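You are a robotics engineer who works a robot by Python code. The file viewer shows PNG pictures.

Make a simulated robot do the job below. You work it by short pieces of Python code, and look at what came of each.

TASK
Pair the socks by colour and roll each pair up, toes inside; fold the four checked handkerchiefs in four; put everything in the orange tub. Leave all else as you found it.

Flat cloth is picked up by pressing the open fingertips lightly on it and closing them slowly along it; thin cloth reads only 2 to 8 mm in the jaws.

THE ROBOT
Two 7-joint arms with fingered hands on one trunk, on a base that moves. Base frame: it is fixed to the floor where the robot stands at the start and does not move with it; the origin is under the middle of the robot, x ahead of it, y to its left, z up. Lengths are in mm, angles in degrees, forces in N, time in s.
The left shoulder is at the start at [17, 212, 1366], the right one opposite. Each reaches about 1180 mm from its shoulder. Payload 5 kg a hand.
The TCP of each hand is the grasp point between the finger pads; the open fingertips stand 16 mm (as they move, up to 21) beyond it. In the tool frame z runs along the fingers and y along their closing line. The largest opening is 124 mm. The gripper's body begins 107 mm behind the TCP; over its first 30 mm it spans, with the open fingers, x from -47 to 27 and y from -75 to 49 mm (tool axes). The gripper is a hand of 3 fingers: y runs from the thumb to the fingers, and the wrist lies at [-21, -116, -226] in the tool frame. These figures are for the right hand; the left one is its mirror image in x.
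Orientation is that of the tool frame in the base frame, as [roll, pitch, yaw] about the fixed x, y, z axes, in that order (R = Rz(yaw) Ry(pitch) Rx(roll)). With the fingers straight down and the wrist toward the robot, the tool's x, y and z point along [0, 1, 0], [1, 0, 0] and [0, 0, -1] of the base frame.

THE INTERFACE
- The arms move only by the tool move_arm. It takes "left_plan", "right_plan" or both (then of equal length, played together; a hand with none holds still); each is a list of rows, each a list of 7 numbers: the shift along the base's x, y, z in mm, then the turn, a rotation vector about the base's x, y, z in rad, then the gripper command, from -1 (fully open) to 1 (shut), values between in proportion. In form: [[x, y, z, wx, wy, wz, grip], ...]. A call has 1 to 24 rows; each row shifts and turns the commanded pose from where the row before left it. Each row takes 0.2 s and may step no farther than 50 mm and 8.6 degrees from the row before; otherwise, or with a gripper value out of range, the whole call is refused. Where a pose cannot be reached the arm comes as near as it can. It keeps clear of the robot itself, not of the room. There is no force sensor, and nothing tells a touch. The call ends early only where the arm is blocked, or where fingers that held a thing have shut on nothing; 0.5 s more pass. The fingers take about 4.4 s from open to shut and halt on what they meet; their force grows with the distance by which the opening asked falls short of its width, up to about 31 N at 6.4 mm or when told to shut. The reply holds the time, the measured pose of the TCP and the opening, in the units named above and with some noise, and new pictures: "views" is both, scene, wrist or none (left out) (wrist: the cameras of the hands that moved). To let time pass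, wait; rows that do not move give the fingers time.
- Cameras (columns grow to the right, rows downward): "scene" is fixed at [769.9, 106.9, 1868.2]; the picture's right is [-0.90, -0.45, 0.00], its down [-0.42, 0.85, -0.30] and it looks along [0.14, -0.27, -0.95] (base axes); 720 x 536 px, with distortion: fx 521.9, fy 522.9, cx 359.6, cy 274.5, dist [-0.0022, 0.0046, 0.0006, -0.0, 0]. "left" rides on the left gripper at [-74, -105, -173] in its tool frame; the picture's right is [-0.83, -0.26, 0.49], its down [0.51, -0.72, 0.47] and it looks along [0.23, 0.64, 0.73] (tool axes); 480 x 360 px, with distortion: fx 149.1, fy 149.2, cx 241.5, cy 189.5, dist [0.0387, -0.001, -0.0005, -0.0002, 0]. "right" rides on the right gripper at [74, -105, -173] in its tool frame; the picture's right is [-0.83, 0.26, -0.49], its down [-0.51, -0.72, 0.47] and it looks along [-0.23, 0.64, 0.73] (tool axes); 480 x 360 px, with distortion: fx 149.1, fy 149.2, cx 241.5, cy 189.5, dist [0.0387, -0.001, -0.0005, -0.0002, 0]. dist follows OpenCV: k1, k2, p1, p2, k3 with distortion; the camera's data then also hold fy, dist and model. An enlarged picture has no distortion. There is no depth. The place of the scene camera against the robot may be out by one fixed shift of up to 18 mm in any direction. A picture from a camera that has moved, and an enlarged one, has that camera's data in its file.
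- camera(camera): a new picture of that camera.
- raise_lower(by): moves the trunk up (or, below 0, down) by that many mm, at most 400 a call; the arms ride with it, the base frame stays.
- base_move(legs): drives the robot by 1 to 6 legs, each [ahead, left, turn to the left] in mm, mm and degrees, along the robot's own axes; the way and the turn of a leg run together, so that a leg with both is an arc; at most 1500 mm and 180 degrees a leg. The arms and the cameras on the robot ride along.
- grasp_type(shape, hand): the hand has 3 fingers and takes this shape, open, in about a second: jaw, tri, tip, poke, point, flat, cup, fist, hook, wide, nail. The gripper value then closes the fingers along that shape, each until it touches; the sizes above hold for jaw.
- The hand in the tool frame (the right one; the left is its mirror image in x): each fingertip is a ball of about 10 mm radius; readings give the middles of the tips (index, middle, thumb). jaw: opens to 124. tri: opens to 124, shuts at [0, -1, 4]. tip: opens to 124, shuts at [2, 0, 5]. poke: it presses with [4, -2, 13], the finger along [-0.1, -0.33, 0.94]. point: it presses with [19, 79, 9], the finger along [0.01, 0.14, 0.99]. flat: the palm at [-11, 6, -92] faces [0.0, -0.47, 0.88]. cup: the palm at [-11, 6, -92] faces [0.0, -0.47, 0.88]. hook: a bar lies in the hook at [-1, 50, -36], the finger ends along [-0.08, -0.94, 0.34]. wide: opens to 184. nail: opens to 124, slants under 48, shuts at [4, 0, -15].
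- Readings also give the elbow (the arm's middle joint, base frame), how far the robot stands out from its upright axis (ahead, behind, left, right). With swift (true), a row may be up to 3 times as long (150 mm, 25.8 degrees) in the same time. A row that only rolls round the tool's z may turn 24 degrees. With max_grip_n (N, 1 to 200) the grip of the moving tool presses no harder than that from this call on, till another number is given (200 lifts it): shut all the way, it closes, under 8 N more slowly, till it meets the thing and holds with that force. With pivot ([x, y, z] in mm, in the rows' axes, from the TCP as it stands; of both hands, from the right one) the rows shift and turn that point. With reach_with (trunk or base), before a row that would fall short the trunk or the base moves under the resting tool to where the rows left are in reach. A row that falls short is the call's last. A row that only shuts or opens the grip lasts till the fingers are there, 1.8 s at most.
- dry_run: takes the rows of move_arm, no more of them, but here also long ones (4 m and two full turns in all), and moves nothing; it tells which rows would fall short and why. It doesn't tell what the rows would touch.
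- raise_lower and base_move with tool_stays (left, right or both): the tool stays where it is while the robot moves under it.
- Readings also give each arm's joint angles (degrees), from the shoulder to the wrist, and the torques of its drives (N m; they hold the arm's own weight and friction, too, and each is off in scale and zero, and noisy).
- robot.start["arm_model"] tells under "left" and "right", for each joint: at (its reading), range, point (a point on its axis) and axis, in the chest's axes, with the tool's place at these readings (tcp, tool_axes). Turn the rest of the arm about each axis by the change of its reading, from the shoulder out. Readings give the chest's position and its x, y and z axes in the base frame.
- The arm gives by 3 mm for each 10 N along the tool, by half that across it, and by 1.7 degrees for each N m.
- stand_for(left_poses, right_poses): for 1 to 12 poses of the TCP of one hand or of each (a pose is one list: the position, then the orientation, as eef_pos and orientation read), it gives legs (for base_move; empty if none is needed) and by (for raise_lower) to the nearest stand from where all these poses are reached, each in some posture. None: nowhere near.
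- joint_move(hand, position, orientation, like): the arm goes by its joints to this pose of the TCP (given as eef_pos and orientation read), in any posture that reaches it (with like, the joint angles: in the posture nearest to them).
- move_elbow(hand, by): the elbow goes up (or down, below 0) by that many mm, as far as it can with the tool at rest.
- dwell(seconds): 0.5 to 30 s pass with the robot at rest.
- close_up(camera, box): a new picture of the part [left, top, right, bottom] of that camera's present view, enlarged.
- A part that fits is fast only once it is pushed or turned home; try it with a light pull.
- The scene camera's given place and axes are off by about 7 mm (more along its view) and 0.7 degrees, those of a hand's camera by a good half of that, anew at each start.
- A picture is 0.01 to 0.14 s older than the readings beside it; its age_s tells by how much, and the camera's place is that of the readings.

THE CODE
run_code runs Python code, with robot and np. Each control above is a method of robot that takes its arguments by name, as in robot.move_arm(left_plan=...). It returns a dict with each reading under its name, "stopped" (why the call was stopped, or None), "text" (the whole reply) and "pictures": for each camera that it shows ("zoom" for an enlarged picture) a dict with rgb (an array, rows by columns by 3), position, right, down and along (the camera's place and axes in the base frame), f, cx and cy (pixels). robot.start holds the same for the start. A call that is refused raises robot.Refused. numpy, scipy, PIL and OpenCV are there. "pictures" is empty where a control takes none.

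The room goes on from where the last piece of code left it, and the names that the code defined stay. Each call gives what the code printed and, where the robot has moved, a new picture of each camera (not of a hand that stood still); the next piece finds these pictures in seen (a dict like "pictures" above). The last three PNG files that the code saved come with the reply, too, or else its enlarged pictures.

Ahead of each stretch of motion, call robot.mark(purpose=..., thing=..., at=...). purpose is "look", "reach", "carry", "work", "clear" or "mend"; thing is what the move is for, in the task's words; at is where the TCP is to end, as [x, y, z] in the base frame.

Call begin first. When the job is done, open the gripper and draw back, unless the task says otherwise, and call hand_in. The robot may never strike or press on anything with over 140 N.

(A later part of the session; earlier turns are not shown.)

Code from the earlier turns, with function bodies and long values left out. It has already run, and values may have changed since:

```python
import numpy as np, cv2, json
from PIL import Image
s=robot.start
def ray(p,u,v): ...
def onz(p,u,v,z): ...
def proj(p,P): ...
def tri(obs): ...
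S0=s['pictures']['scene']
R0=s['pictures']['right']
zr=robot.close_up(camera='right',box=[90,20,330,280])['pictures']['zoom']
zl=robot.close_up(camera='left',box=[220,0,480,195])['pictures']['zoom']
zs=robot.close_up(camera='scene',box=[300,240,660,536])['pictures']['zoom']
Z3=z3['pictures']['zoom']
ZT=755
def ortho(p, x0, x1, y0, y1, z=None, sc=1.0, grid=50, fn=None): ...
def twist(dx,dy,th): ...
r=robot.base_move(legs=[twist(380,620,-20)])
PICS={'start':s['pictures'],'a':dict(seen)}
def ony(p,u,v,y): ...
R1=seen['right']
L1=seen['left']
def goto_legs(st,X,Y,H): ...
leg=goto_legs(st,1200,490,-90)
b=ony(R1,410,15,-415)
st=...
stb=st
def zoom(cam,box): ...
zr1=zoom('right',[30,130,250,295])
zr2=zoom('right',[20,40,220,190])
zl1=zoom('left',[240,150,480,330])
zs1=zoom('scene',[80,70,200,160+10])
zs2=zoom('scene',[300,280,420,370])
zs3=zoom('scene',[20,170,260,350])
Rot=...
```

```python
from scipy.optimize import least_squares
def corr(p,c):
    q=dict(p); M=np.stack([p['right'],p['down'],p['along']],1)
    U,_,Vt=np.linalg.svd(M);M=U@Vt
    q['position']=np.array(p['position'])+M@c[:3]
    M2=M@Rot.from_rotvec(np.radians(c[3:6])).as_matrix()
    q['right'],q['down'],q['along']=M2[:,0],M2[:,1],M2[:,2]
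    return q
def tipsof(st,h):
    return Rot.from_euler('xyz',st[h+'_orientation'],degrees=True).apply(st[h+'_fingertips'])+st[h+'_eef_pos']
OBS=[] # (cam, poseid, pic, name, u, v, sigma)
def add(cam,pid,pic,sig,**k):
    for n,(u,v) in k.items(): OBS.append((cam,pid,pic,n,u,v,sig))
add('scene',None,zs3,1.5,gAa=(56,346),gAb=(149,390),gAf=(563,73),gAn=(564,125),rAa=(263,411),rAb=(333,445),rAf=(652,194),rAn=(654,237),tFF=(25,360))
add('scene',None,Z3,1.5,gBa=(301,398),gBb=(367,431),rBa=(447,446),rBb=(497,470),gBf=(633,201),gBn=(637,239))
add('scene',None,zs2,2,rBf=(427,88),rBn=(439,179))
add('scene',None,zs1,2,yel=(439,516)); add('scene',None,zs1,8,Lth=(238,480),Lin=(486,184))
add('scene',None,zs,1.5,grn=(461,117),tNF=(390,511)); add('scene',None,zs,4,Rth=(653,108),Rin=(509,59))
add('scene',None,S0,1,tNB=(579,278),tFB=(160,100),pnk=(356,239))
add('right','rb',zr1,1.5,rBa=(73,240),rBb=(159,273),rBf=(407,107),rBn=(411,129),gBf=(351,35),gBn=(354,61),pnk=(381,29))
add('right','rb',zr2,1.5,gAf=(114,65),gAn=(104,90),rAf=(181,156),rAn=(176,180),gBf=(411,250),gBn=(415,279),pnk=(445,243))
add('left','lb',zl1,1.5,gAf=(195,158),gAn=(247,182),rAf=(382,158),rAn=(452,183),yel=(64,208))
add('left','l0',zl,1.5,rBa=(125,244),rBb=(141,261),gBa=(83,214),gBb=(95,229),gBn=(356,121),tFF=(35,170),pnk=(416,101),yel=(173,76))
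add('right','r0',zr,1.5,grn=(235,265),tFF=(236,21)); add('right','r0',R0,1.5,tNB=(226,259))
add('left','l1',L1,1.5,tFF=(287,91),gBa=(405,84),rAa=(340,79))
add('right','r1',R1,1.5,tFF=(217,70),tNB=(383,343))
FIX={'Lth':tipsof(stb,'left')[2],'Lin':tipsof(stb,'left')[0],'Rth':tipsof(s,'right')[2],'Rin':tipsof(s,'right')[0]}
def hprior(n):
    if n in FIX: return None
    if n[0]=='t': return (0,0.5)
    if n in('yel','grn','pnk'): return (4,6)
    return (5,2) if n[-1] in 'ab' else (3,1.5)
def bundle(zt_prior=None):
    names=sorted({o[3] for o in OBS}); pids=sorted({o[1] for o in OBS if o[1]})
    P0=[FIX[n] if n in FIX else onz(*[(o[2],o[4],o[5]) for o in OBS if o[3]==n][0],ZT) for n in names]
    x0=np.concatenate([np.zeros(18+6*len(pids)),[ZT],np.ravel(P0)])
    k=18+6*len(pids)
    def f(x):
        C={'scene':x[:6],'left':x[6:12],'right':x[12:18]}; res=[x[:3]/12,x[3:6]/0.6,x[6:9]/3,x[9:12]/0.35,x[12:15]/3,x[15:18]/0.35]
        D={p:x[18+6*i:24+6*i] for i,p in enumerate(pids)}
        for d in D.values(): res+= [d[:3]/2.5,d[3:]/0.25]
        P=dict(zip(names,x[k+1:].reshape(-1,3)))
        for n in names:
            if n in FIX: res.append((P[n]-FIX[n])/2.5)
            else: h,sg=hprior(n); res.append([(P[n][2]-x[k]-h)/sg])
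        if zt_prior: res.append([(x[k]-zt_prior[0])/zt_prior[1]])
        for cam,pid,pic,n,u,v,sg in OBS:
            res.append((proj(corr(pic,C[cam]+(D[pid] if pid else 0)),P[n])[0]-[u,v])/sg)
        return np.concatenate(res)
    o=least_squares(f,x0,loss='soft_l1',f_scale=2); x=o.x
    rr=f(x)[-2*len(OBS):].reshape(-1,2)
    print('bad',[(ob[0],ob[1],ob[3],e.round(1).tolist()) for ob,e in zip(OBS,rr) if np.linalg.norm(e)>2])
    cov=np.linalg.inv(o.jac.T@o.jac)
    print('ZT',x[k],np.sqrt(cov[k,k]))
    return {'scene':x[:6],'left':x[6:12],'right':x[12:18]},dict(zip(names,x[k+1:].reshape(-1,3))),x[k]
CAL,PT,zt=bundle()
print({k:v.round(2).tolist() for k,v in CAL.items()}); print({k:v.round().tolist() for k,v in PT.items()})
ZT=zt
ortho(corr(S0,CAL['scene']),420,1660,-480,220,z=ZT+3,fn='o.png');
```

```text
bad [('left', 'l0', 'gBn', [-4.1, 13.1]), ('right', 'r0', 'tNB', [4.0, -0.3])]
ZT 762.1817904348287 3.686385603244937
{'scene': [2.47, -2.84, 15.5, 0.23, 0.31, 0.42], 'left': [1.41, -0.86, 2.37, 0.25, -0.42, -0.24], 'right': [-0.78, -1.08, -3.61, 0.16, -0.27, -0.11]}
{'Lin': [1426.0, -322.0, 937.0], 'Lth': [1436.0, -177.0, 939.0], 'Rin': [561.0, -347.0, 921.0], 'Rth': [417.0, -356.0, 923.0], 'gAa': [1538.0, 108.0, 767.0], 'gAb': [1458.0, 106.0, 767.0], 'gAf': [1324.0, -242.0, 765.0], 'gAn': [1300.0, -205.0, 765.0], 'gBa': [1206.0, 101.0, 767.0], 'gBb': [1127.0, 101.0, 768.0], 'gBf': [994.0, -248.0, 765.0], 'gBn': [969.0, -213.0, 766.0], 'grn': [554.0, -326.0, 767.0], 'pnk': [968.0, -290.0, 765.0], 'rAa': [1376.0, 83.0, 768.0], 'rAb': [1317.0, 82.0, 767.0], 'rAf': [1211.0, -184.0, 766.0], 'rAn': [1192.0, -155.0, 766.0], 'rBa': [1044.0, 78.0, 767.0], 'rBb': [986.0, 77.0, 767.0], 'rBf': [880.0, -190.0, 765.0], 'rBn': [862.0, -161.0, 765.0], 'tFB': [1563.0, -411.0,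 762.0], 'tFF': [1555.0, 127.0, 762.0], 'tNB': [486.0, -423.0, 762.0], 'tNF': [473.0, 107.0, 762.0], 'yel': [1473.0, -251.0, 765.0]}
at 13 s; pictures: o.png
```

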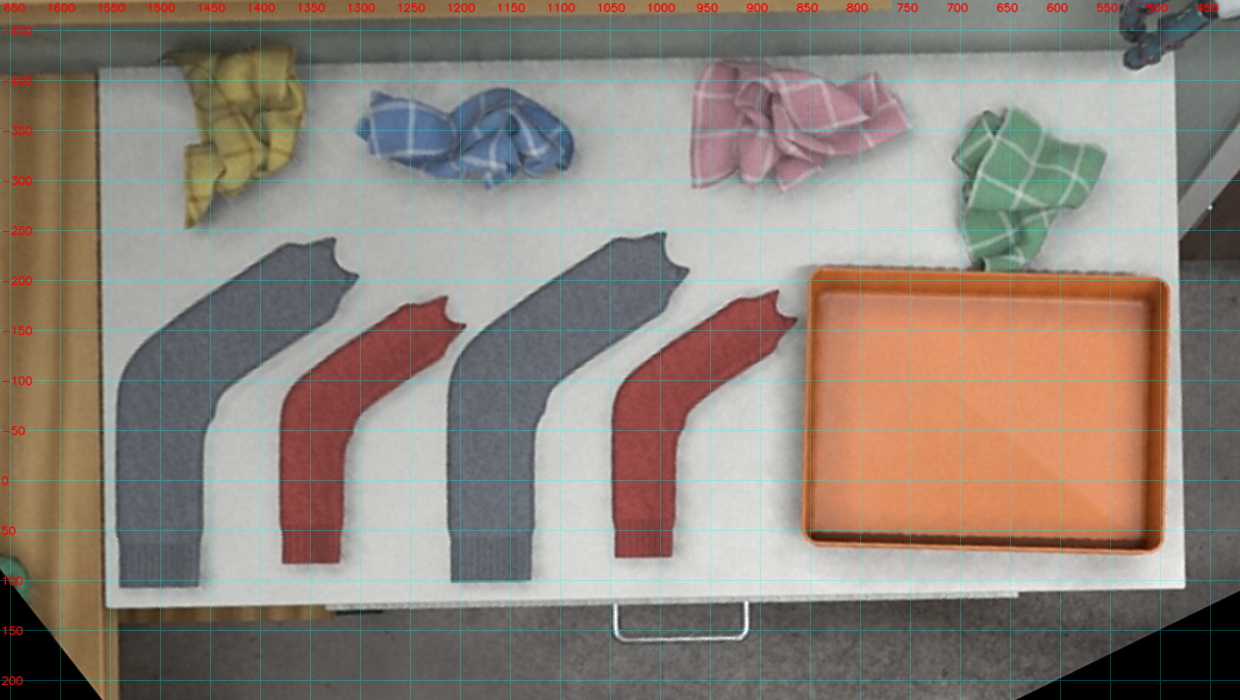

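```python
OBS[:]=[(o[0],o[1],o[2],'gBf',*o[4:]) if (o[1]=='l0' and o[3]=='gBn') else o for o in OBS]
CAL,PT,ZT=bundle()
from scipy.spatial.transform import Slerp
from scipy.interpolate import PchipInterpolator
def ori(yaw=0,tilt=0,side=0):
    # yaw about z; tilt>0: wrist sinks to the thumb side (fingers point toward tool +y); side>0: wrist leans to tool +x
    return Rot.from_euler('z',yaw,degrees=True)*Rot.from_euler('x',180,degrees=True)*Rot.from_euler('x',-tilt,degrees=True)*Rot.from_euler('y',-side,degrees=True)
def meas(h): return np.array(st[h+'_eef_pos'],float),Rot.from_euler('xyz',st[h+'_orientation'],degrees=True)
CMD={h:[*meas(h),124.] for h in ('left','right')}
def sync(h): CMD[h][0],CMD[h][1]=meas(h)
def gcmd(w): return float(np.clip(1-w/62.,-1,1))
def show(hs=('left','right')):
    for h in hs:
        p,R=meas(h)
        print(h[0],'t',st['t'],'p',p.tolist(),'err',(p-CMD[h][0]).round(1).tolist(),'rot',np.degrees((R*CMD[h][1].inv()).as_rotvec()).round(1).tolist(),'w',st[h+'_grip_width'],'low',round(tipsof(st,h)[:,2].min()-10,1),'tq',st[h+'_joint torques'][:6],'q',[round(a) for a in st[h+'_joint angles']])
def plan(W,v=40,wv=7.5,n=None,smooth=True):
    # W: {hand:[(pos,R,width),...]} equal lengths; None keeps the value before
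    K={}
    for h,ws in W.items():
        k=[list(CMD[h])]
        for w in ws:
            w=list(w)+[None]*(3-len(w))
            k.append([k[-1][0] if w[0] is None else np.array(w[0],float),k[-1][1] if w[1] is None else w[1],k[-1][2] if w[2] is None else float(w[2])])
        K[h]=k
    m=len(next(iter(K.values())))-1
    vs=v if isinstance(v,(list,tuple)) else [v]*m
    ns=[]
    for i in range(m):
        c=1
        for k in K.values():
            c=max(c,np.linalg.norm(k[i+1][0]-k[i][0])/vs[i],np.degrees((k[i+1][1]*k[i][1].inv()).magnitude())/wv)
        ns.append(max(int(np.ceil(c-1e-6)),n[i] if n and n[i] else 1))
    for it in range(20):
        T=np.concatenate([[0],np.cumsum(ns)]); t=np.arange(T[-1]+1); out={}; bad=set()
        for h,k in K.items():
            Pk=np.array([a[0] for a in k])
            P=PchipInterpolator(T,Pk)(t) if smooth and m>1 else np.stack([np.interp(t,T,Pk[:,j]) for j in range(3)],1)
            Rs=Slerp(T,Rot.concatenate([a[1] for a in k]))(t); Wd=np.interp(t,T,[a[2] for a in k])
            out[h]=(P,Rs,Wd)
            for j in np.where(np.linalg.norm(np.diff(P,axis=0),axis=1)>49.5)[0]: bad.add(int(np.searchsorted(T,j,side='right')-1))
        if not bad: break
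        for i in bad: ns[i]+=1
    return out
def rows_of(o):
    P,Rs,Wd=o
    return [[*map(float,P[i+1]-P[i]),*map(float,(Rs[i+1]*Rs[i].inv()).as_rotvec()),gcmd(Wd[i+1])] for i in range(len(P)-1)]
def run(out,quiet=False,**kw):
    global st
    rows={h:rows_of(o) for h,o in out.items()}; N=len(next(iter(rows.values())))
    nc=int(np.ceil(N/24)); cuts=np.linspace(0,N,nc+1).round().astype(int)
    for a,b in zip(cuts[:-1],cuts[1:]):
        st=robot.move_arm(**{h+'_plan':r_[a:b] for h,r_ in rows.items()},**kw)
        for h,o in out.items(): CMD[h]=[o[0][b].copy(),o[1][int(b)],float(o[2][b])]
        extra=[k for k in st if k not in s and k!='pictures']
        if st['stopped'] or extra:
            print('!! ',st['stopped'],{k:st[k] for k in extra}); show(out.keys())
            if st['stopped']: return False
    if not quiet: show(out.keys())
    return True
def go(L=None,R=None,v=40,wv=7.5,n=None,smooth=True,quiet=False,**kw):
    W={h:w for h,w in (('left',L),('right',R)) if w}
    return run(plan(W,v,wv,n,smooth),quiet,**kw)
def dry(L=None,R=None):
    W={h:w for h,w in (('left',L),('right',R)) if w}
    o=plan(W,1e5,1e5,None,False)
    r_=robot.dry_run(**{h+'_plan':rows_of(x) for h,x in o.items()}); print(r_['text']); return r_
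print(ori(0,30).as_matrix().round(2), ori(0,0,30).as_matrix().round(2))
dry(L=[([1498,70,800],ori(0),40),([1498,70,775],)],R=[([1355,-193,800],ori(35),40),([1355,-193,775],)])
```

```text
bad [('right', 'r0', 'tNB', [3.9, -0.5])]
ZT 762.489181968372 3.641353532459411
[[ 1.    0.    0.  ]
 [ 0.   -0.87 -0.5 ]
 [ 0.    0.5  -0.87]] [[ 0.87  0.   -0.5 ]
 [-0.   -1.   -0.  ]
 [-0.5   0.   -0.87]]
every row is in reach
left fingertips at the last pose, as now bent (base frame): [[1489.0, -2.0, 771.0], [1514.0, -2.0, 770.0], [1498.0, 141.0, 773.0]]
right fingertips at the last pose, as now bent (base frame): [[1403.0, -246.0, 771.0], [1383.0, -262.0, 770.0], [1314.0, -134.0, 773.0]]
at 13 s; pictures: scene
```

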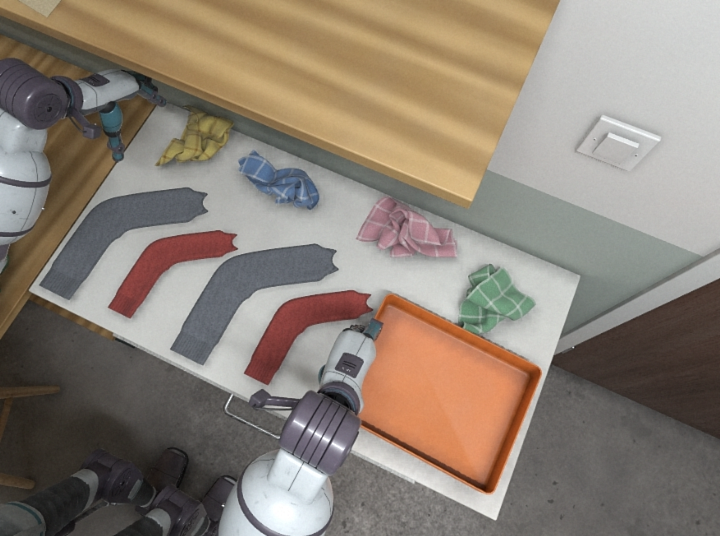

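```python
robot.mark(purpose='reach',thing='grey sock',at=[1355,-193,780])
go(L=[([1490,20,880],ori(0),55),([1498,70,800],ori(0),38)],R=[([1280,-170,880],ori(30),55),([1355,-193,800],ori(35),38)],v=35)
print(st['left_fingertips'],st['right_fingertips'])
```

```text
!!  None {"left joints allow a turn about the tool's z of": [240.0, -30.0], "right joints allow a turn about the tool's z of": [130.0, -130.0]}
l t 16.8 p [1498.0, 69.4, 799.2] err [0.0, -0.6, -0.8] rot [0.0, 0.1, -0.0] w 37.6 low 785.2 tq [4.68, 9.0, 6.01, 14.17, -0.46, 1.26] q [-13, 17, 7, 130, 16, -69, 6]
r t 16.8 p [1354.9, -193.1, 799.4] err [-0.1, -0.1, -0.6] rot [0.1, -0.1, 0.1] w 36.5 low 784.4 tq [33.51, -6.4, 9.99, 14.65, 0.04, 1.3] q [43, 8, -50, 85, 20, -65, 16]
l t 16.8 p [1498.0, 69.4, 799.2] err [0.0, -0.6, -0.8] rot [0.0, 0.1, -0.0] w 37.6 low 785.2 tq [4.68, 9.0, 6.01, 14.17, -0.46, 1.26] q [-13, 17, 7, 130, 16, -69, 6]
r t 16.8 p [1354.9, -193.1, 799.4] err [-0.1, -0.1, -0.6] rot [0.1, -0.1, 0.1] w 36.5 low 784.4 tq [33.51, -6.4, 9.99, 14.65, 0.04, 1.3] q [43, 8, -50, 85, 20, -65, 16]
[[-7.5, 24.1, 4.0], [15.2, 27.5, 3.8], [-0.2, -25.8, 3.2]] [[8.7, 27.1, 5.0], [-15.9, 28.5, 4.9], [-0.2, -28.8, 2.9]]
at 17 s; pictures: scene, right, left
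```

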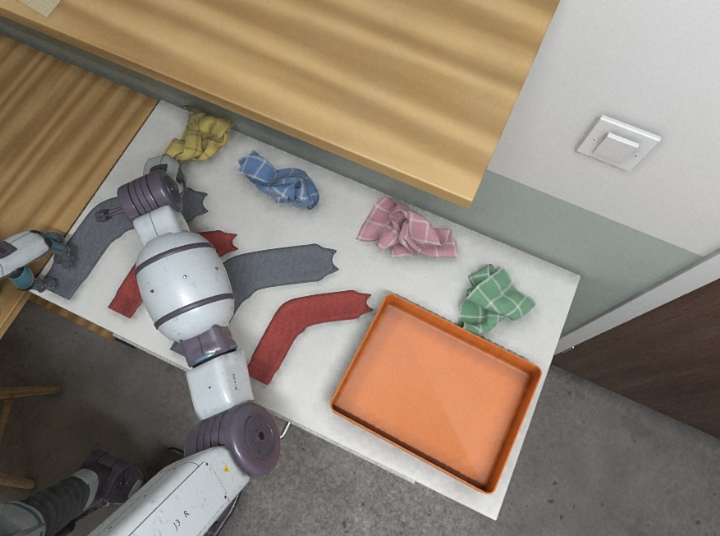

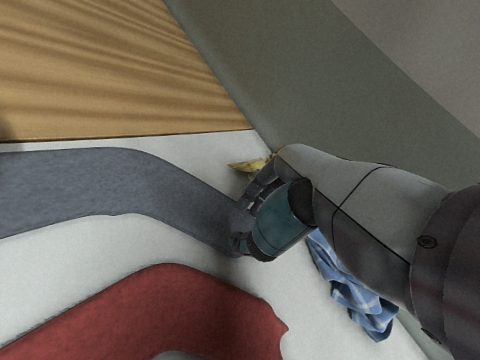

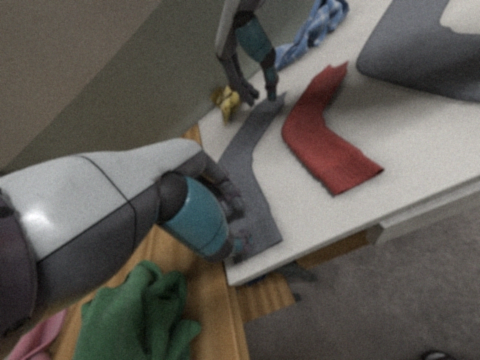

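```python
s.update({"left joints allow a turn about the tool's z of":0,"right joints allow a turn about the tool's z of":0})
zl2=zoom('left',[200,150,400,300])
zl3=zoom('left',[200,30,380,165])
zr3=zoom('right',[150,110,400,360])
```

```text
at 17 s; pictures: 027_zoom.png, 028_zoom.png, 029_zoom.png
```

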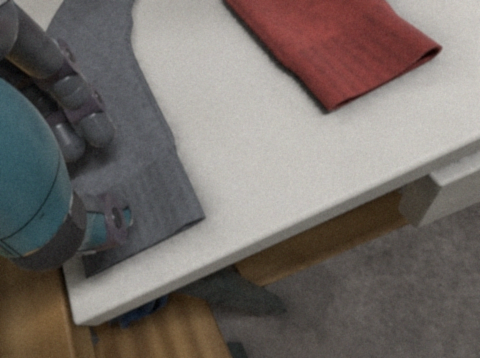

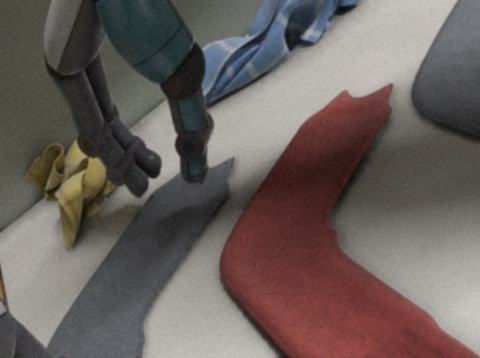

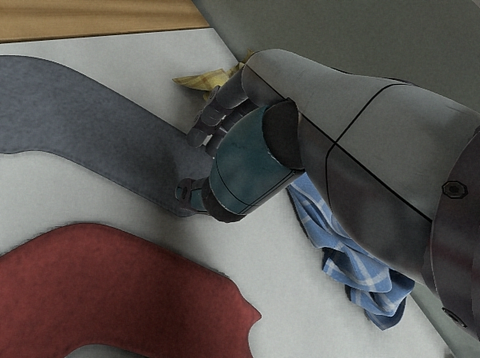

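```python
add('left','l2',zl2,2,rAa=(327,110),rAb=(441,47),gAb=(204,216),gAa=(85,277),tFF=(76,321))
add('left','l2',zl3,2,rAf=(345,90),rAn=(392,83),gAn=(235,156),yel=(68,250))
add('right','r2',zr3,1.5,rAf=(261,317),yel=(172,80),tFB=(212,28))
CAL,PT,ZT=bundle()
print({k:v.round(2).tolist() for k,v in CAL.items()}); print({k:v.round().tolist() for k,v in PT.items()})
```

```text
bad [('right', 'r0', 'tNB', [4.0, -0.4])]
ZT 763.9044731427912 2.8874649694617593
{'scene': [-0.34, -1.64, 17.66, 0.29, 0.44, 0.49], 'left': [1.39, -1.8, 1.36, 0.27, -0.29, -0.26], 'right': [-1.9, -2.22, -3.97, 0.18, -0.22, -0.06]}
{'Lin': [1426.0, -322.0, 937.0], 'Lth': [1436.0, -177.0, 939.0], 'Rin': [561.0, -347.0, 921.0], 'Rth': [417.0, -356.0, 923.0], 'gAa': [1537.0, 107.0, 769.0], 'gAb': [1457.0, 105.0, 768.0], 'gAf': [1323.0, -242.0, 766.0], 'gAn': [1299.0, -205.0, 767.0], 'gBa': [1205.0, 100.0, 768.0], 'gBb': [1126.0, 100.0, 770.0], 'gBf': [994.0, -247.0, 767.0], 'gBn': [969.0, -210.0, 767.0], 'grn': [554.0, -325.0, 768.0], 'pnk': [967.0, -291.0, 768.0], 'rAa': [1374.0, 82.0, 769.0], 'rAb': [1315.0, 81.0, 770.0], 'rAf': [1210.0, -184.0, 768.0], 'rAn': [1191.0, -155.0, 767.0], 'rBa': [1044.0, 77.0, 769.0], 'rBb': [986.0, 76.0, 769.0], 'rBf': [880.0, -189.0, 767.0], 'rBn': [862.0, -161.0, 767.0], 'tFB': [1560.0, -411.0, 764.0], 'tFF': [1553.0, 125.0, 764.0], 'tNB': [487.0, -421.0, 764.0], 'tNF': [475.0, 107.0, 764.0], 'yel': [1471.0, -251.0, 767.0]}
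at 17 s; pictures: none, as the robot has not moved
```

```python
AM=s['arm_model']
def fk(h,q,stx=None):
    stx=stx or st; m=AM[h]; T=np.eye(4); ax=[];pts=[]
    for a,p,q0,qi in zip(m['axis'],m['point'],m['at'],q):
        a=np.array(a)/np.linalg.norm(a);p=np.array(p)
        ax.append(T[:3,:3]@a);pts.append(T[:3,:3]@p+T[:3,3])
        Rm=Rot.from_rotvec(a*np.radians(qi-q0)).as_matrix(); A=np.eye(4);A[:3,:3]=Rm;A[:3,3]=p-Rm@p;T=T@A
    C=np.array(stx['chest axes']).T; c=np.array(stx['chest position'])
    tcp=C@(T[:3,:3]@m['tcp']+T[:3,3])+c; Rt=C@T[:3,:3]@np.array(m['tool_axes']).T
    return tcp,Rt,np.array(ax)@C.T,np.array(pts)@C.T+c
def jac(h):
    tcp,Rt,ax,pts=fk(h,st[h+'_joint angles']); return np.cross(ax,tcp-pts)/1000
TQ0={}
def tare():
    for h in CMD: TQ0[h]=np.array(st[h+'_joint torques'])
def fz(h):
    J=jac(h)[:,2]; d=np.array(st[h+'_joint torques'])-TQ0[h]; w=1/np.array([.4,.6,.25,.25,.1,.06,.1])**2
    return round(float(-(J*w)@d/((J*w)@J)),1)
tare()
for h in CMD: print(h,fk(h,st[h+'_joint angles'])[0].round(),jac(h)[:,2].round(2))
go(L=[([1498,70,785],)],R=[([1356,-195,785],)],v=8); print(fz('left'),fz('right'))
go(L=[([1498,70,780],)],R=[([1356,-195,780],)],v=5); print(fz('left'),fz('right'))
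```

```text
left [1498.   70.  799.] [0.4  0.08 0.15 0.52 0.01 0.12 0.01]
right [1355. -193.  799.] [ 0.66 -0.31  0.28  0.49 -0.01  0.12  0.01]
l t 17.6 p [1498.2, 69.2, 784.4] err [0.2, -0.8, -0.6] rot [0.0, 0.1, -0.0] w 38.5 low 769.4 tq [4.88, 9.36, 6.33, 14.57, -0.33, 1.32] q [-14, 17, 7, 128, 15, -67, 6]
r t 17.6 p [1356.2, -195.3, 785.5] err [0.2, -0.3, 0.5] rot [0.1, -0.1, 0.1] w 36.7 low 770.7 tq [32.63, -5.05, 9.5, 15.1, -0.06, 1.29] q [43, 7, -50, 83, 20, -63, 15]
-0.7 0.3
l t 18.1 p [1498.3, 69.4, 779.4] err [0.3, -0.6, -0.6] rot [0.0, 0.1, -0.0] w 38.5 low 764.4 tq [5.51, 9.05, 5.83, 14.6, -0.11, 1.48] q [-14, 17, 6, 128, 15, -67, 6]
r t 18.1 p [1355.8, -195.1, 780.0] err [-0.2, -0.1, 0.0] rot [0.1, -0.1, 0.1] w 36.7 low 765.2 tq [34.19, -5.47, 10.32, 14.88, -0.01, 1.34] q [42, 7, -50, 82, 20, -62, 15]
-1.4 -0.6
at 18 s; pictures: scene, right, left
```

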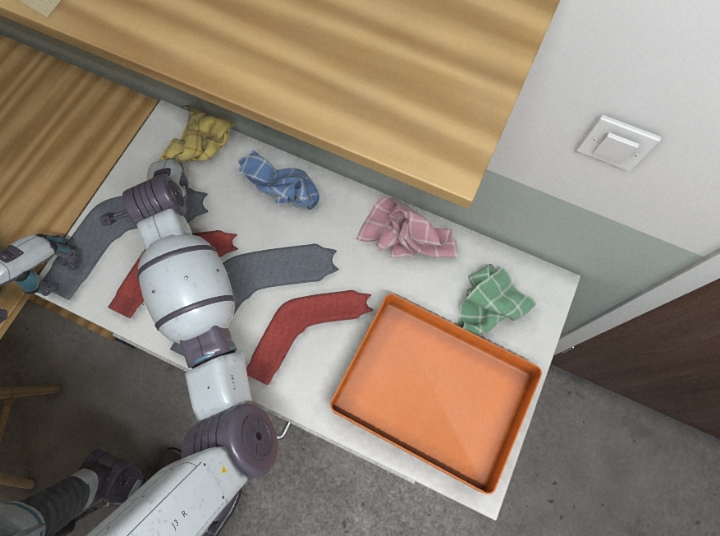

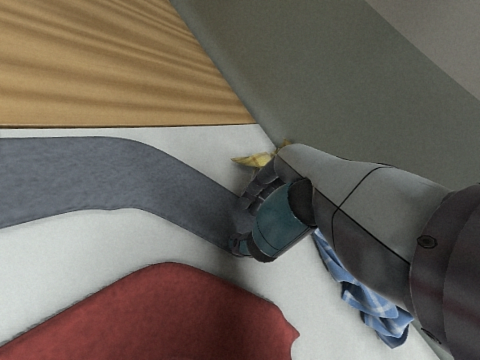

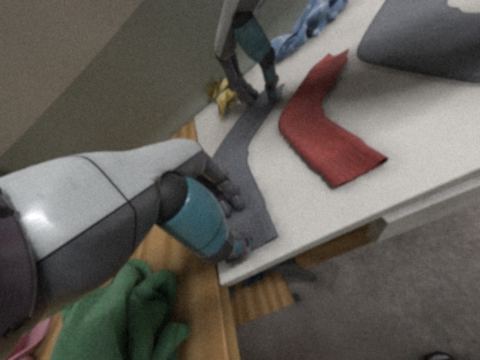

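```python
def touch(hs,thr=3.5,step=3,zmin=764):
    hs=list(hs)
    while hs:
        W={h:[(CMD[h][0]-[0,0,step],)] for h in hs}
        run(plan(W),quiet=True); show(hs); f={h:fz(h) for h in hs}; print(f)
        hs=[h for h in hs if f[h]<thr and CMD[h][0][2]-step>=zmin]
touch(['left','right'])
print(st['left_fingertips'],st['right_fingertips'])
```

```text
l t 19.0 p [1498.0, 69.2, 776.9] err [0.0, -0.8, -0.1] rot [-0.1, 0.1, 0.0] w 38.5 low 761.9 tq [4.6, 8.83, 5.7, 13.87, -0.16, 1.3] q [-14, 17, 6, 127, 15, -66, 6]
r t 19.0 p [1356.0, -195.2, 777.7] err [0.0, -0.2, 0.7] rot [-0.0, -0.1, 0.1] w 36.7 low 763.0 tq [30.95, -5.21, 9.66, 14.03, 0.14, 1.21] q [42, 7, -50, 82, 20, -62, 15]
{'left': 0.2, 'right': 1.8}
l t 19.6 p [1497.9, 69.5, 775.9] err [-0.1, -0.5, 1.9] rot [-0.1, 0.0, 0.0] w 38.5 low 760.9 tq [2.49, 9.0, 4.71, 11.26, -0.07, 0.62] q [-14, 17, 6, 127, 15, -66, 5]
r t 19.6 p [1355.9, -195.2, 777.3] err [-0.1, -0.2, 3.3] rot [-0.1, -0.2, 0.1] w 37.6 low 762.9 tq [28.73, -4.88, 8.42, 12.17, 0.3, 0.67] q [42, 7, -50, 82, 20, -62, 15]
{'left': 5.5, 'right': 5.7}
[[-7.8, 29.1, 4.6], [16.2, 28.6, 5.0], [0.0, -29.1, 2.8]] [[8.8, 27.5, 4.5], [-15.4, 28.6, 4.1], [0.2, -29.5, 3.9]]
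at 20 s; pictures: scene, right, left
```

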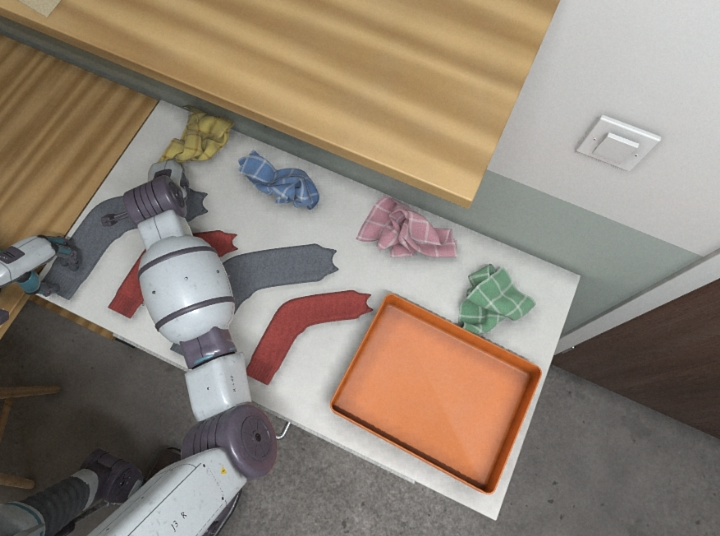

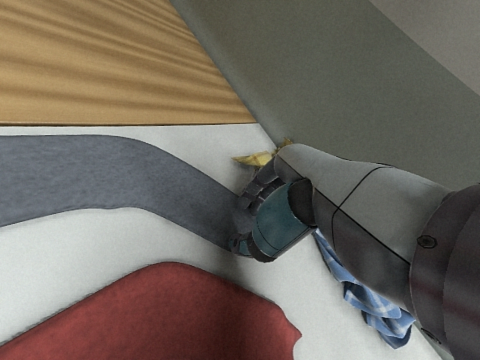

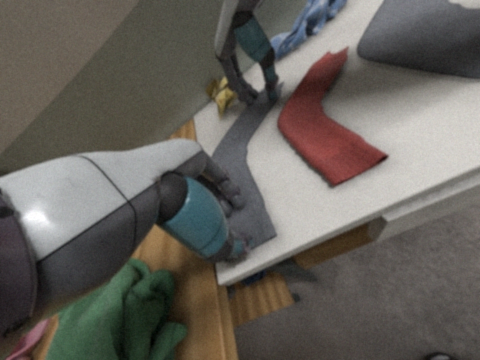

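```python
robot.mark(purpose='carry',thing='grey sock',at=[1026,-200,785])
go(L=[(None,None,0),(None,None,0)],R=[(None,None,0),(None,None,0)],n=[8,2]); print(fz('left'),fz('right'),st['left_fingertips'],st['right_fingertips'])
go(L=[([1496,66,815],)],R=[([1358,-191,815],)],v=12)
zl2=zoom('left',[170,50,370,290])
```

```text
l t 22.5 p [1497.7, 69.6, 775.6] err [-0.3, -0.4, 1.6] rot [-0.2, 0.1, 0.0] w 2.7 low 761.6 tq [4.5, 8.87, 5.2, 11.94, -0.45, 0.6] q [-14, 17, 6, 127, 15, -66, 5]
r t 22.5 p [1356.0, -195.0, 776.3] err [0.0, 0.0, 2.3] rot [0.0, -0.2, 0.1] w 3.1 low 762.8 tq [30.27, -4.62, 8.53, 12.73, 0.21, 0.81] q [42, 7, -50, 82, 20, -62, 15]
4.4 4.4 [[-7.7, 8.4, 4.0], [15.3, 4.4, 1.9], [0.2, -1.1, -0.7]] [[11.9, 9.2, 3.6], [-14.4, 4.6, 1.6], [0.5, -0.3, -0.7]]
!!  stopped in row 4 (right hand): the held thing left the tool; the commanded pose is now the measured one {'stopped in row 4 (right hand)': 'the held thing left the tool; the commanded pose is now the measured one'}
l t 24.1 p [1496.3, 65.0, 814.4] err [0.3, -1.0, -0.6] rot [-0.1, 0.1, 0.0] w 0.0 low 800.6 tq [6.3, 9.72, 5.24, 14.47, -0.15, 1.16] q [-12, 18, 7, 131, 16, -72, 7]
r t 24.1 p [1358.0, -191.3, 815.9] err [0.0, -0.3, 0.9] rot [0.1, -0.1, 0.1] w 0.0 low 801.0 tq [33.33, -5.87, 9.67, 14.46, 0.11, 1.29] q [43, 7, -50, 86, 20, -67, 16]
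at 25 s; pictures: scene, right, left, 038_zoom.png
```

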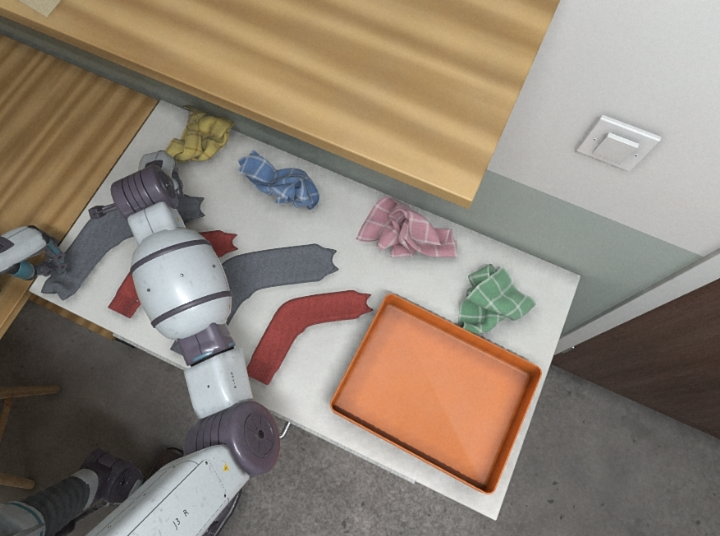

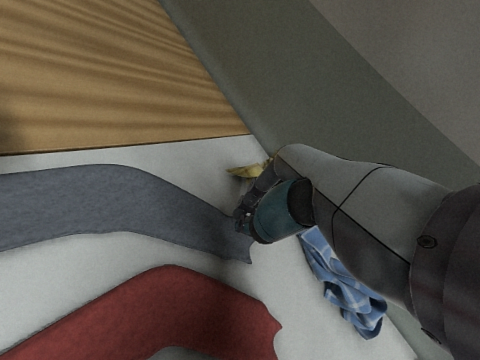

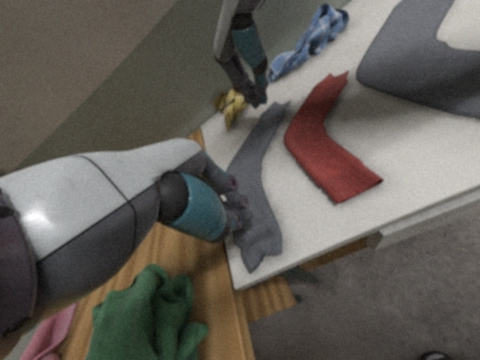

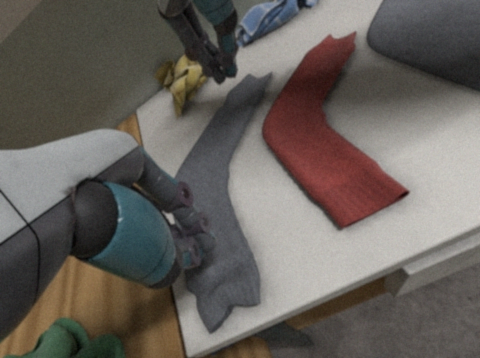

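```python
sync('right')
print(st['left_fingertips'],st['right_fingertips'])
a=zoom('scene',[15,220,135,310])
b=zoom('left',[195,170,315,280])
c=zoom('right',[180,170,300,275])
```

```text
[[-14.2, 6.0, 3.8], [14.6, 4.3, 2.3], [-0.4, 2.1, -0.8]] [[8.6, 9.2, 4.9], [-14.6, 4.3, 4.0], [-0.3, -5.9, 2.8]]
at 25 s; pictures: 040_zoom.png, 041_zoom.png, 042_zoom.png
```

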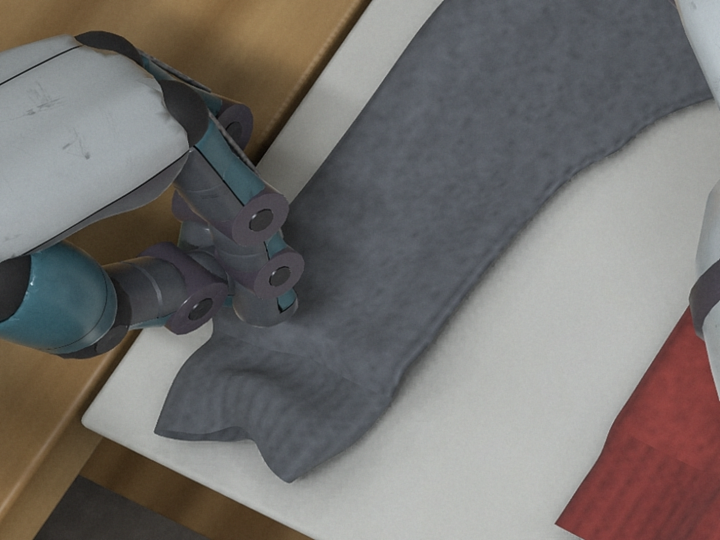

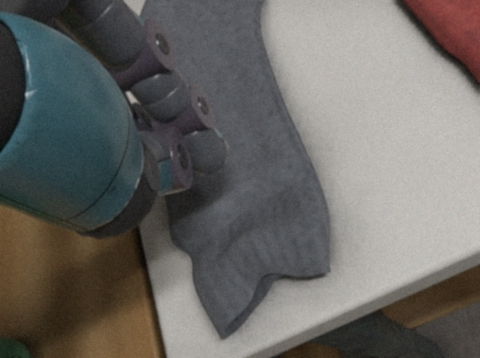

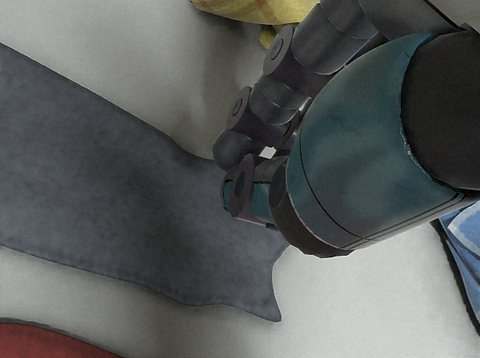

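```python
ZT=761
def cam(c): return corr(robot.camera(camera=c)['pictures'][c],CAL[c])
def cz(c,box): return corr(zoom(c,box),CAL[c])
def ortho3(x0,x1,y0,y1,z=None,sc=1.0,cams=('scene','left','right'),fn='o.png'):
    ims=[ortho(cam(c),x0,x1,y0,y1,z=z if z else ZT+4,sc=sc) for c in cams]
    Image.fromarray(np.hstack(ims)).save(fn)
ortho3(1250,1580,-300,140,sc=1.3)
```

```text
at 25 s; pictures: o.png
```

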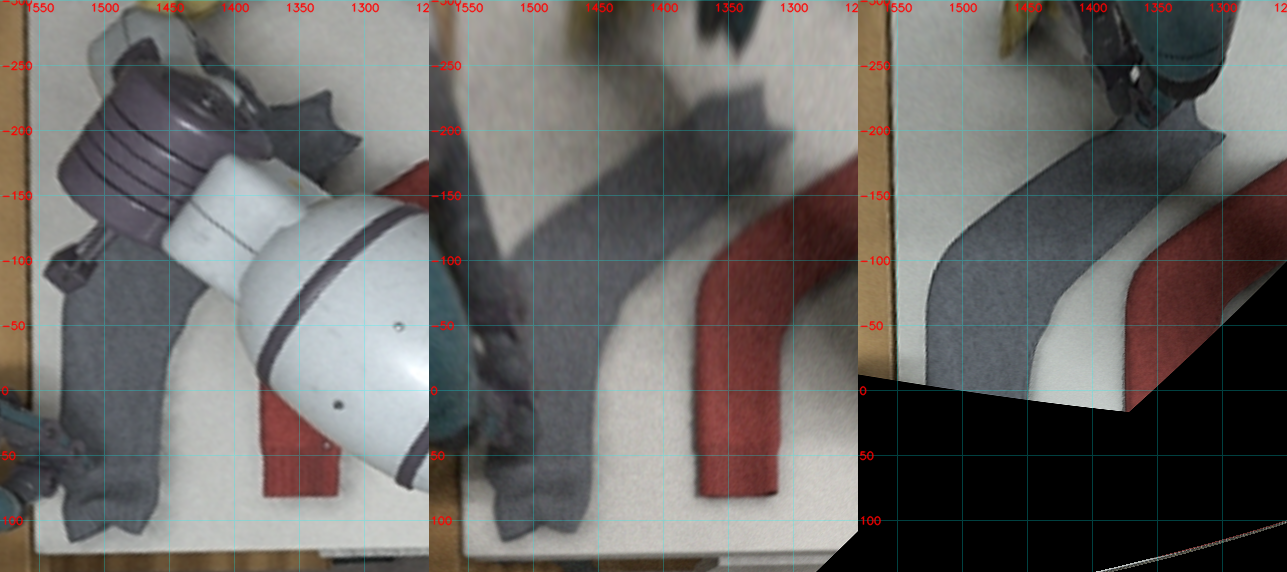

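```python
robot.mark(purpose='mend',thing='grey sock',at=[1362,-177,774])
go(L=[([1494,56,795],ori(0,1.2),66),([1494,56,773],None,66)],R=[([1362,-177,795],ori(37,1),58),([1362,-177,774],None,58)],n=[11,3]); print(fz('left'),fz('right'),st['left_fingertips'],st['right_fingertips'])
go(L=[(None,None,22)],R=[(None,None,22)],n=[10]); print(fz('left'),fz('right'),st['left_fingertips'],st['right_fingertips'])
a=zoom('scene',[15,220,135,310])
b=zoom('left',[215,60,315,135])
c=zoom('right',[180,170,300,275])
```

```text
l t 28.4 p [1494.5, 55.0, 775.6] err [0.5, -1.0, 2.6] rot [0.4, 0.1, -0.0] w 64.6 low 760.2 tq [2.92, 8.03, 4.93, 9.52, -0.21, 0.46] q [-12, 17, 6, 126, 14, -66, 6]
r t 28.4 p [1361.6, -176.4, 776.8] err [-0.4, 0.6, 2.8] rot [0.0, 0.1, 0.2] w 55.4 low 762.1 tq [28.37, -4.39, 7.78, 11.54, 0.19, 0.66] q [41, 8, -51, 85, 19, -62, 14]
7.3 6.5 [[-9.1, 41.6, 6.0], [15.7, 43.2, 5.3], [-0.2, -44.6, 2.6]] [[9.0, 38.5, 5.1], [-16.6, 39.0, 4.6], [0.0, -40.0, 4.1]]
l t 33.7 p [1494.0, 54.2, 776.7] err [0.0, -1.8, 3.7] rot [-0.1, 0.0, 0.0] w 21.6 low 761.1 tq [1.43, 9.48, 4.0, 8.45, -0.4, -0.1] q [-12, 16, 6, 126, 14, -65, 6]
r t 33.7 p [1362.0, -176.8, 775.0] err [0.0, 0.2, 1.0] rot [-0.2, -0.0, 0.1] w 18.5 low 761.1 tq [30.1, -4.78, 8.8, 13.78, 0.2, 0.77] q [41, 8, -51, 85, 19, -61, 14]
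10.6 3.7 [[-8.0, 22.8, 6.1], [14.8, 22.0, 6.1], [0.1, -24.8, 4.3]] [[8.5, 16.4, 4.2], [-15.6, 18.3, 3.8], [1.3, -13.6, 2.1]]
at 34 s; pictures: scene, right, left, 048_zoom.png, 049_zoom.png, 050_zoom.png
```

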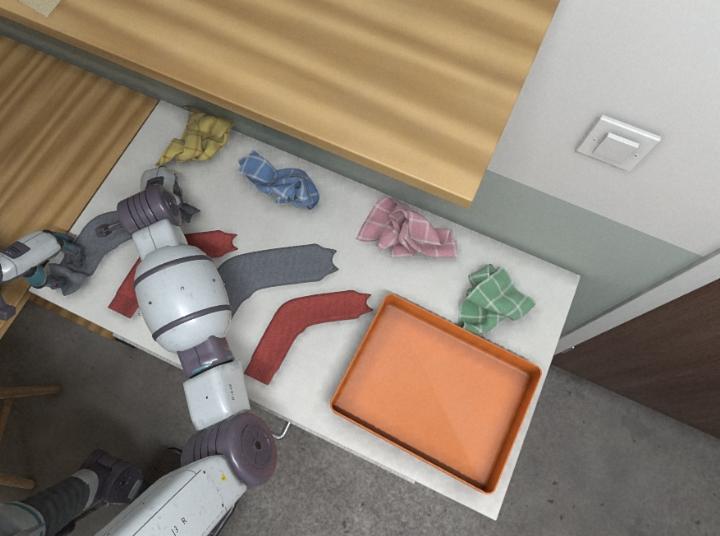

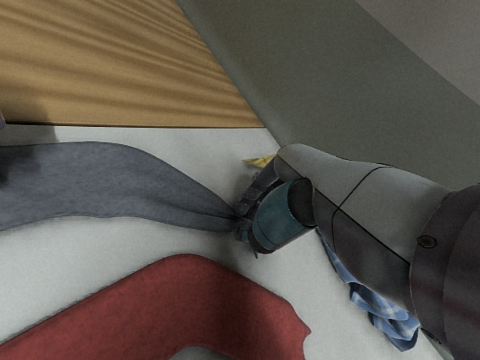

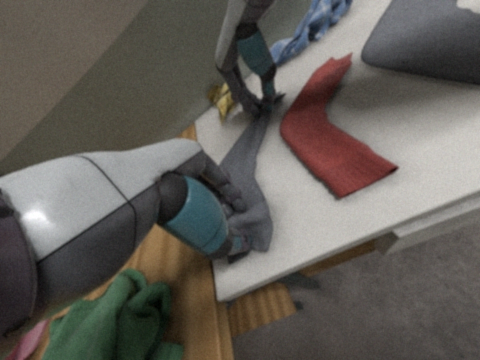

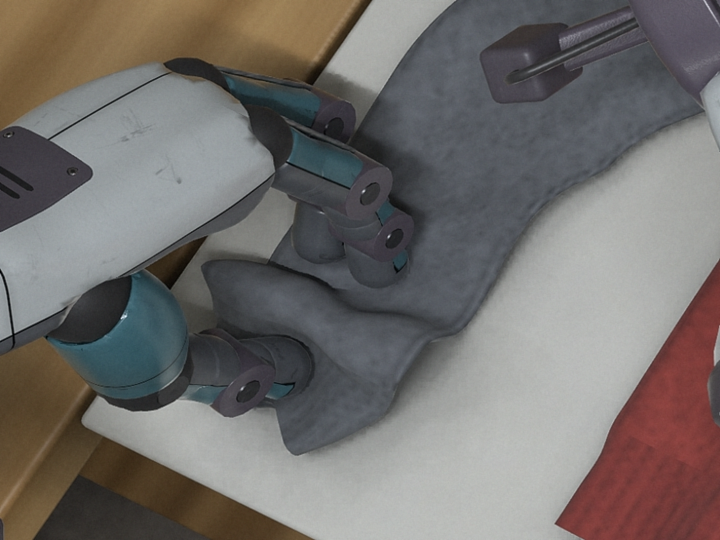

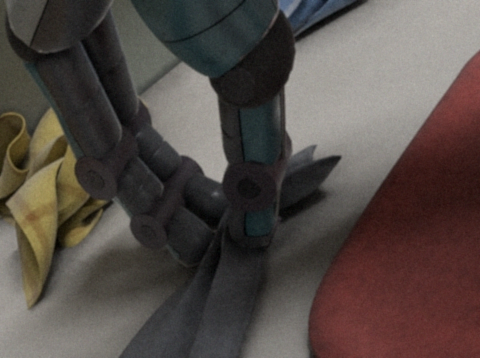

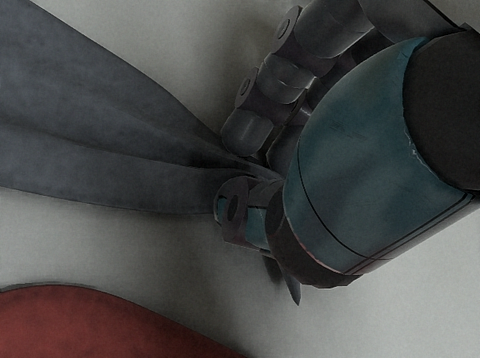

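```python
robot.mark(purpose='carry',thing='grey sock',at=[1030,-195,790])
go(L=[(None,None,0),(None,None,0)],R=[(None,None,0),(None,None,0)],n=[2,1],max_grip_n=14); print(fz('left'),fz('right'),st['left_fingertips'],st['right_fingertips'])
go(L=[([1490,50,820],)],R=[([1364,-172,820],)],v=12);print(st['left_fingertips'],st['right_fingertips'])
a=zoom('scene',[10,215,130,305])
b=zoom('left',[200,60,320,150])
c=zoom('right',[180,170,300,275])
```

```text
l t 35.6 p [1493.9, 54.7, 774.7] err [-0.1, -1.3, 1.7] rot [-0.1, 0.0, -0.1] w 6.3 low 760.8 tq [2.35, 9.75, 3.8, 11.29, -0.38, 0.57] q [-12, 16, 6, 126, 14, -65, 6]
r t 35.6 p [1362.0, -176.8, 774.5] err [0.0, 0.2, 0.5] rot [-0.2, 0.1, 0.1] w 12.8 low 761.3 tq [30.94, -5.11, 9.49, 14.26, 0.02, 1.05] q [41, 8, -51, 85, 19, -61, 14]
5.8 2.1 [[-7.7, 10.5, 4.1], [16.1, 8.9, 3.0], [-0.9, -9.7, 2.9]] [[7.6, 12.9, 2.9], [-15.4, 14.0, 3.5], [1.3, -8.0, 0.6]]
l t 37.0 p [1490.5, 48.9, 820.2] err [0.5, -1.1, 0.2] rot [-0.1, 0.0, 0.0] w 5.6 low 806.3 tq [7.22, 10.87, 5.72, 14.31, -0.15, 1.1] q [-10, 17, 6, 131, 15, -72, 7]
r t 37.0 p [1363.7, -172.2, 819.5] err [-0.3, -0.2, -0.5] rot [-0.2, 0.1, 0.1] w 12.8 low 806.8 tq [33.12, -6.09, 10.26, 14.53, 0.16, 1.24] q [42, 8, -50, 90, 20, -67, 15]
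[[-8.8, 10.0, 4.1], [14.7, 8.2, 3.7], [-1.2, -11.5, 2.4]] [[7.6, 12.9, 2.9], [-15.8, 14.5, 2.8], [1.3, -8.0, 0.6]]
at 37 s; pictures: scene, right, left, 054_zoom.png, 055_zoom.png, 056_zoom.png
```

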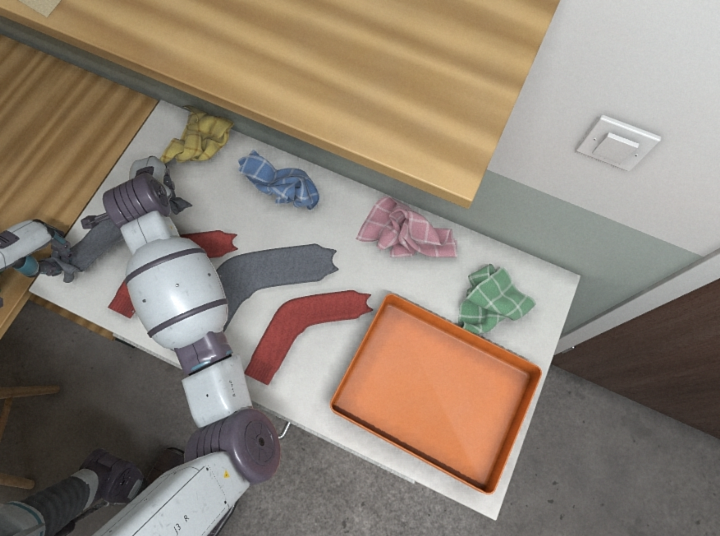

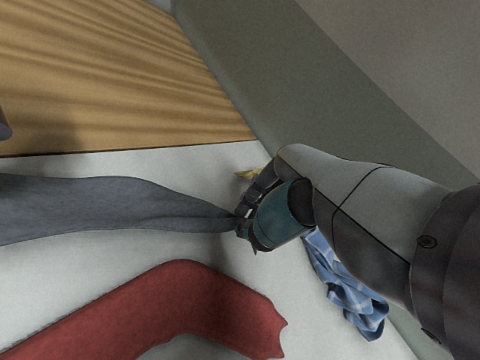

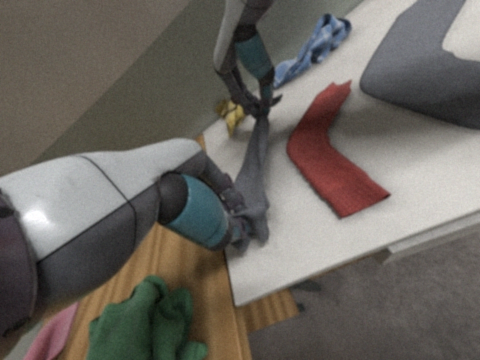

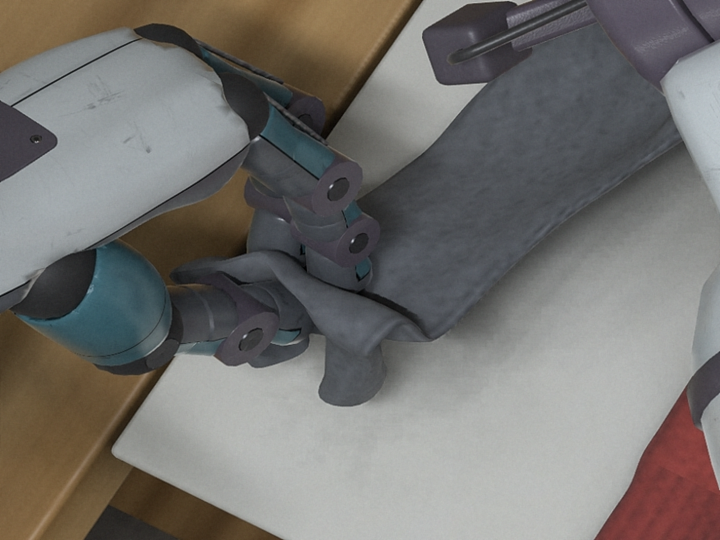

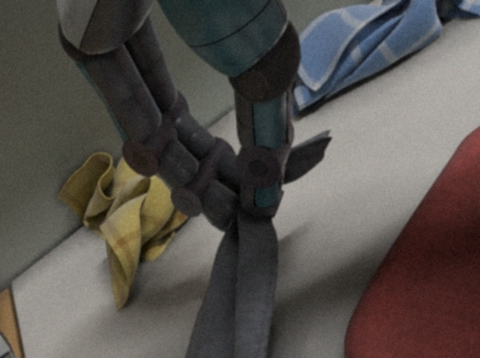

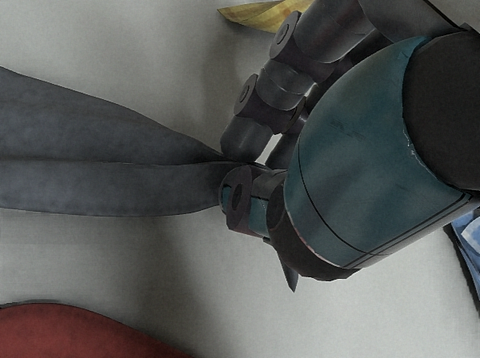

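```python
go(L=[([1480,40,905],),([1255,-6,905],)],R=[([1348,-188,905],),([1122,-238,905],)],v=30)
```

```text
l t 40.6 p [1255.0, -7.4, 904.1] err [0.0, -1.4, -0.9] rot [-0.1, -0.0, 0.1] w 5.6 low 890.2 tq [17.91, -1.03, 3.41, 12.35, -0.87, 1.27] q [12, 12, -28, 131, -7, -93, 29]
r t 40.6 p [1121.5, -238.2, 904.5] err [-0.5, -0.2, -0.5] rot [-0.2, -0.0, 0.1] w 12.6 low 891.5 tq [34.18, 7.7, 12.84, 12.41, 0.21, 1.32] q [44, 27, -37, 97, 41, -69, 1]
at 41 s; pictures: scene, right, left
```

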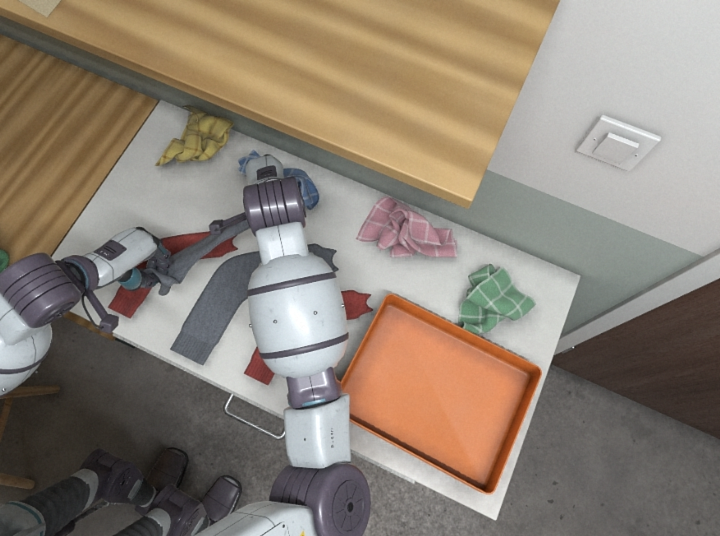

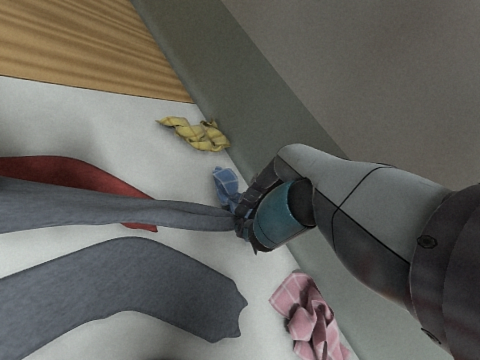

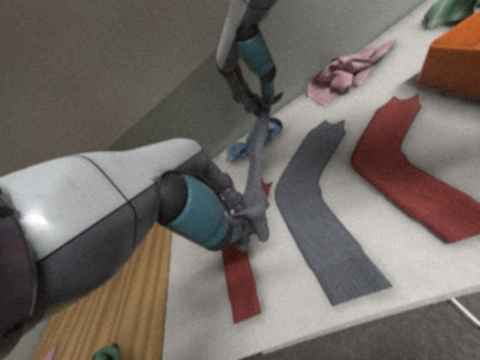

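```python
a=cz('scene',[120,200,280,320])
b=cz('left',[200,90,350,270])
c=cz('right',[0,140,280,350])
```

```text
at 41 s; pictures: 060_zoom.png, 061_zoom.png, 062_zoom.png
```

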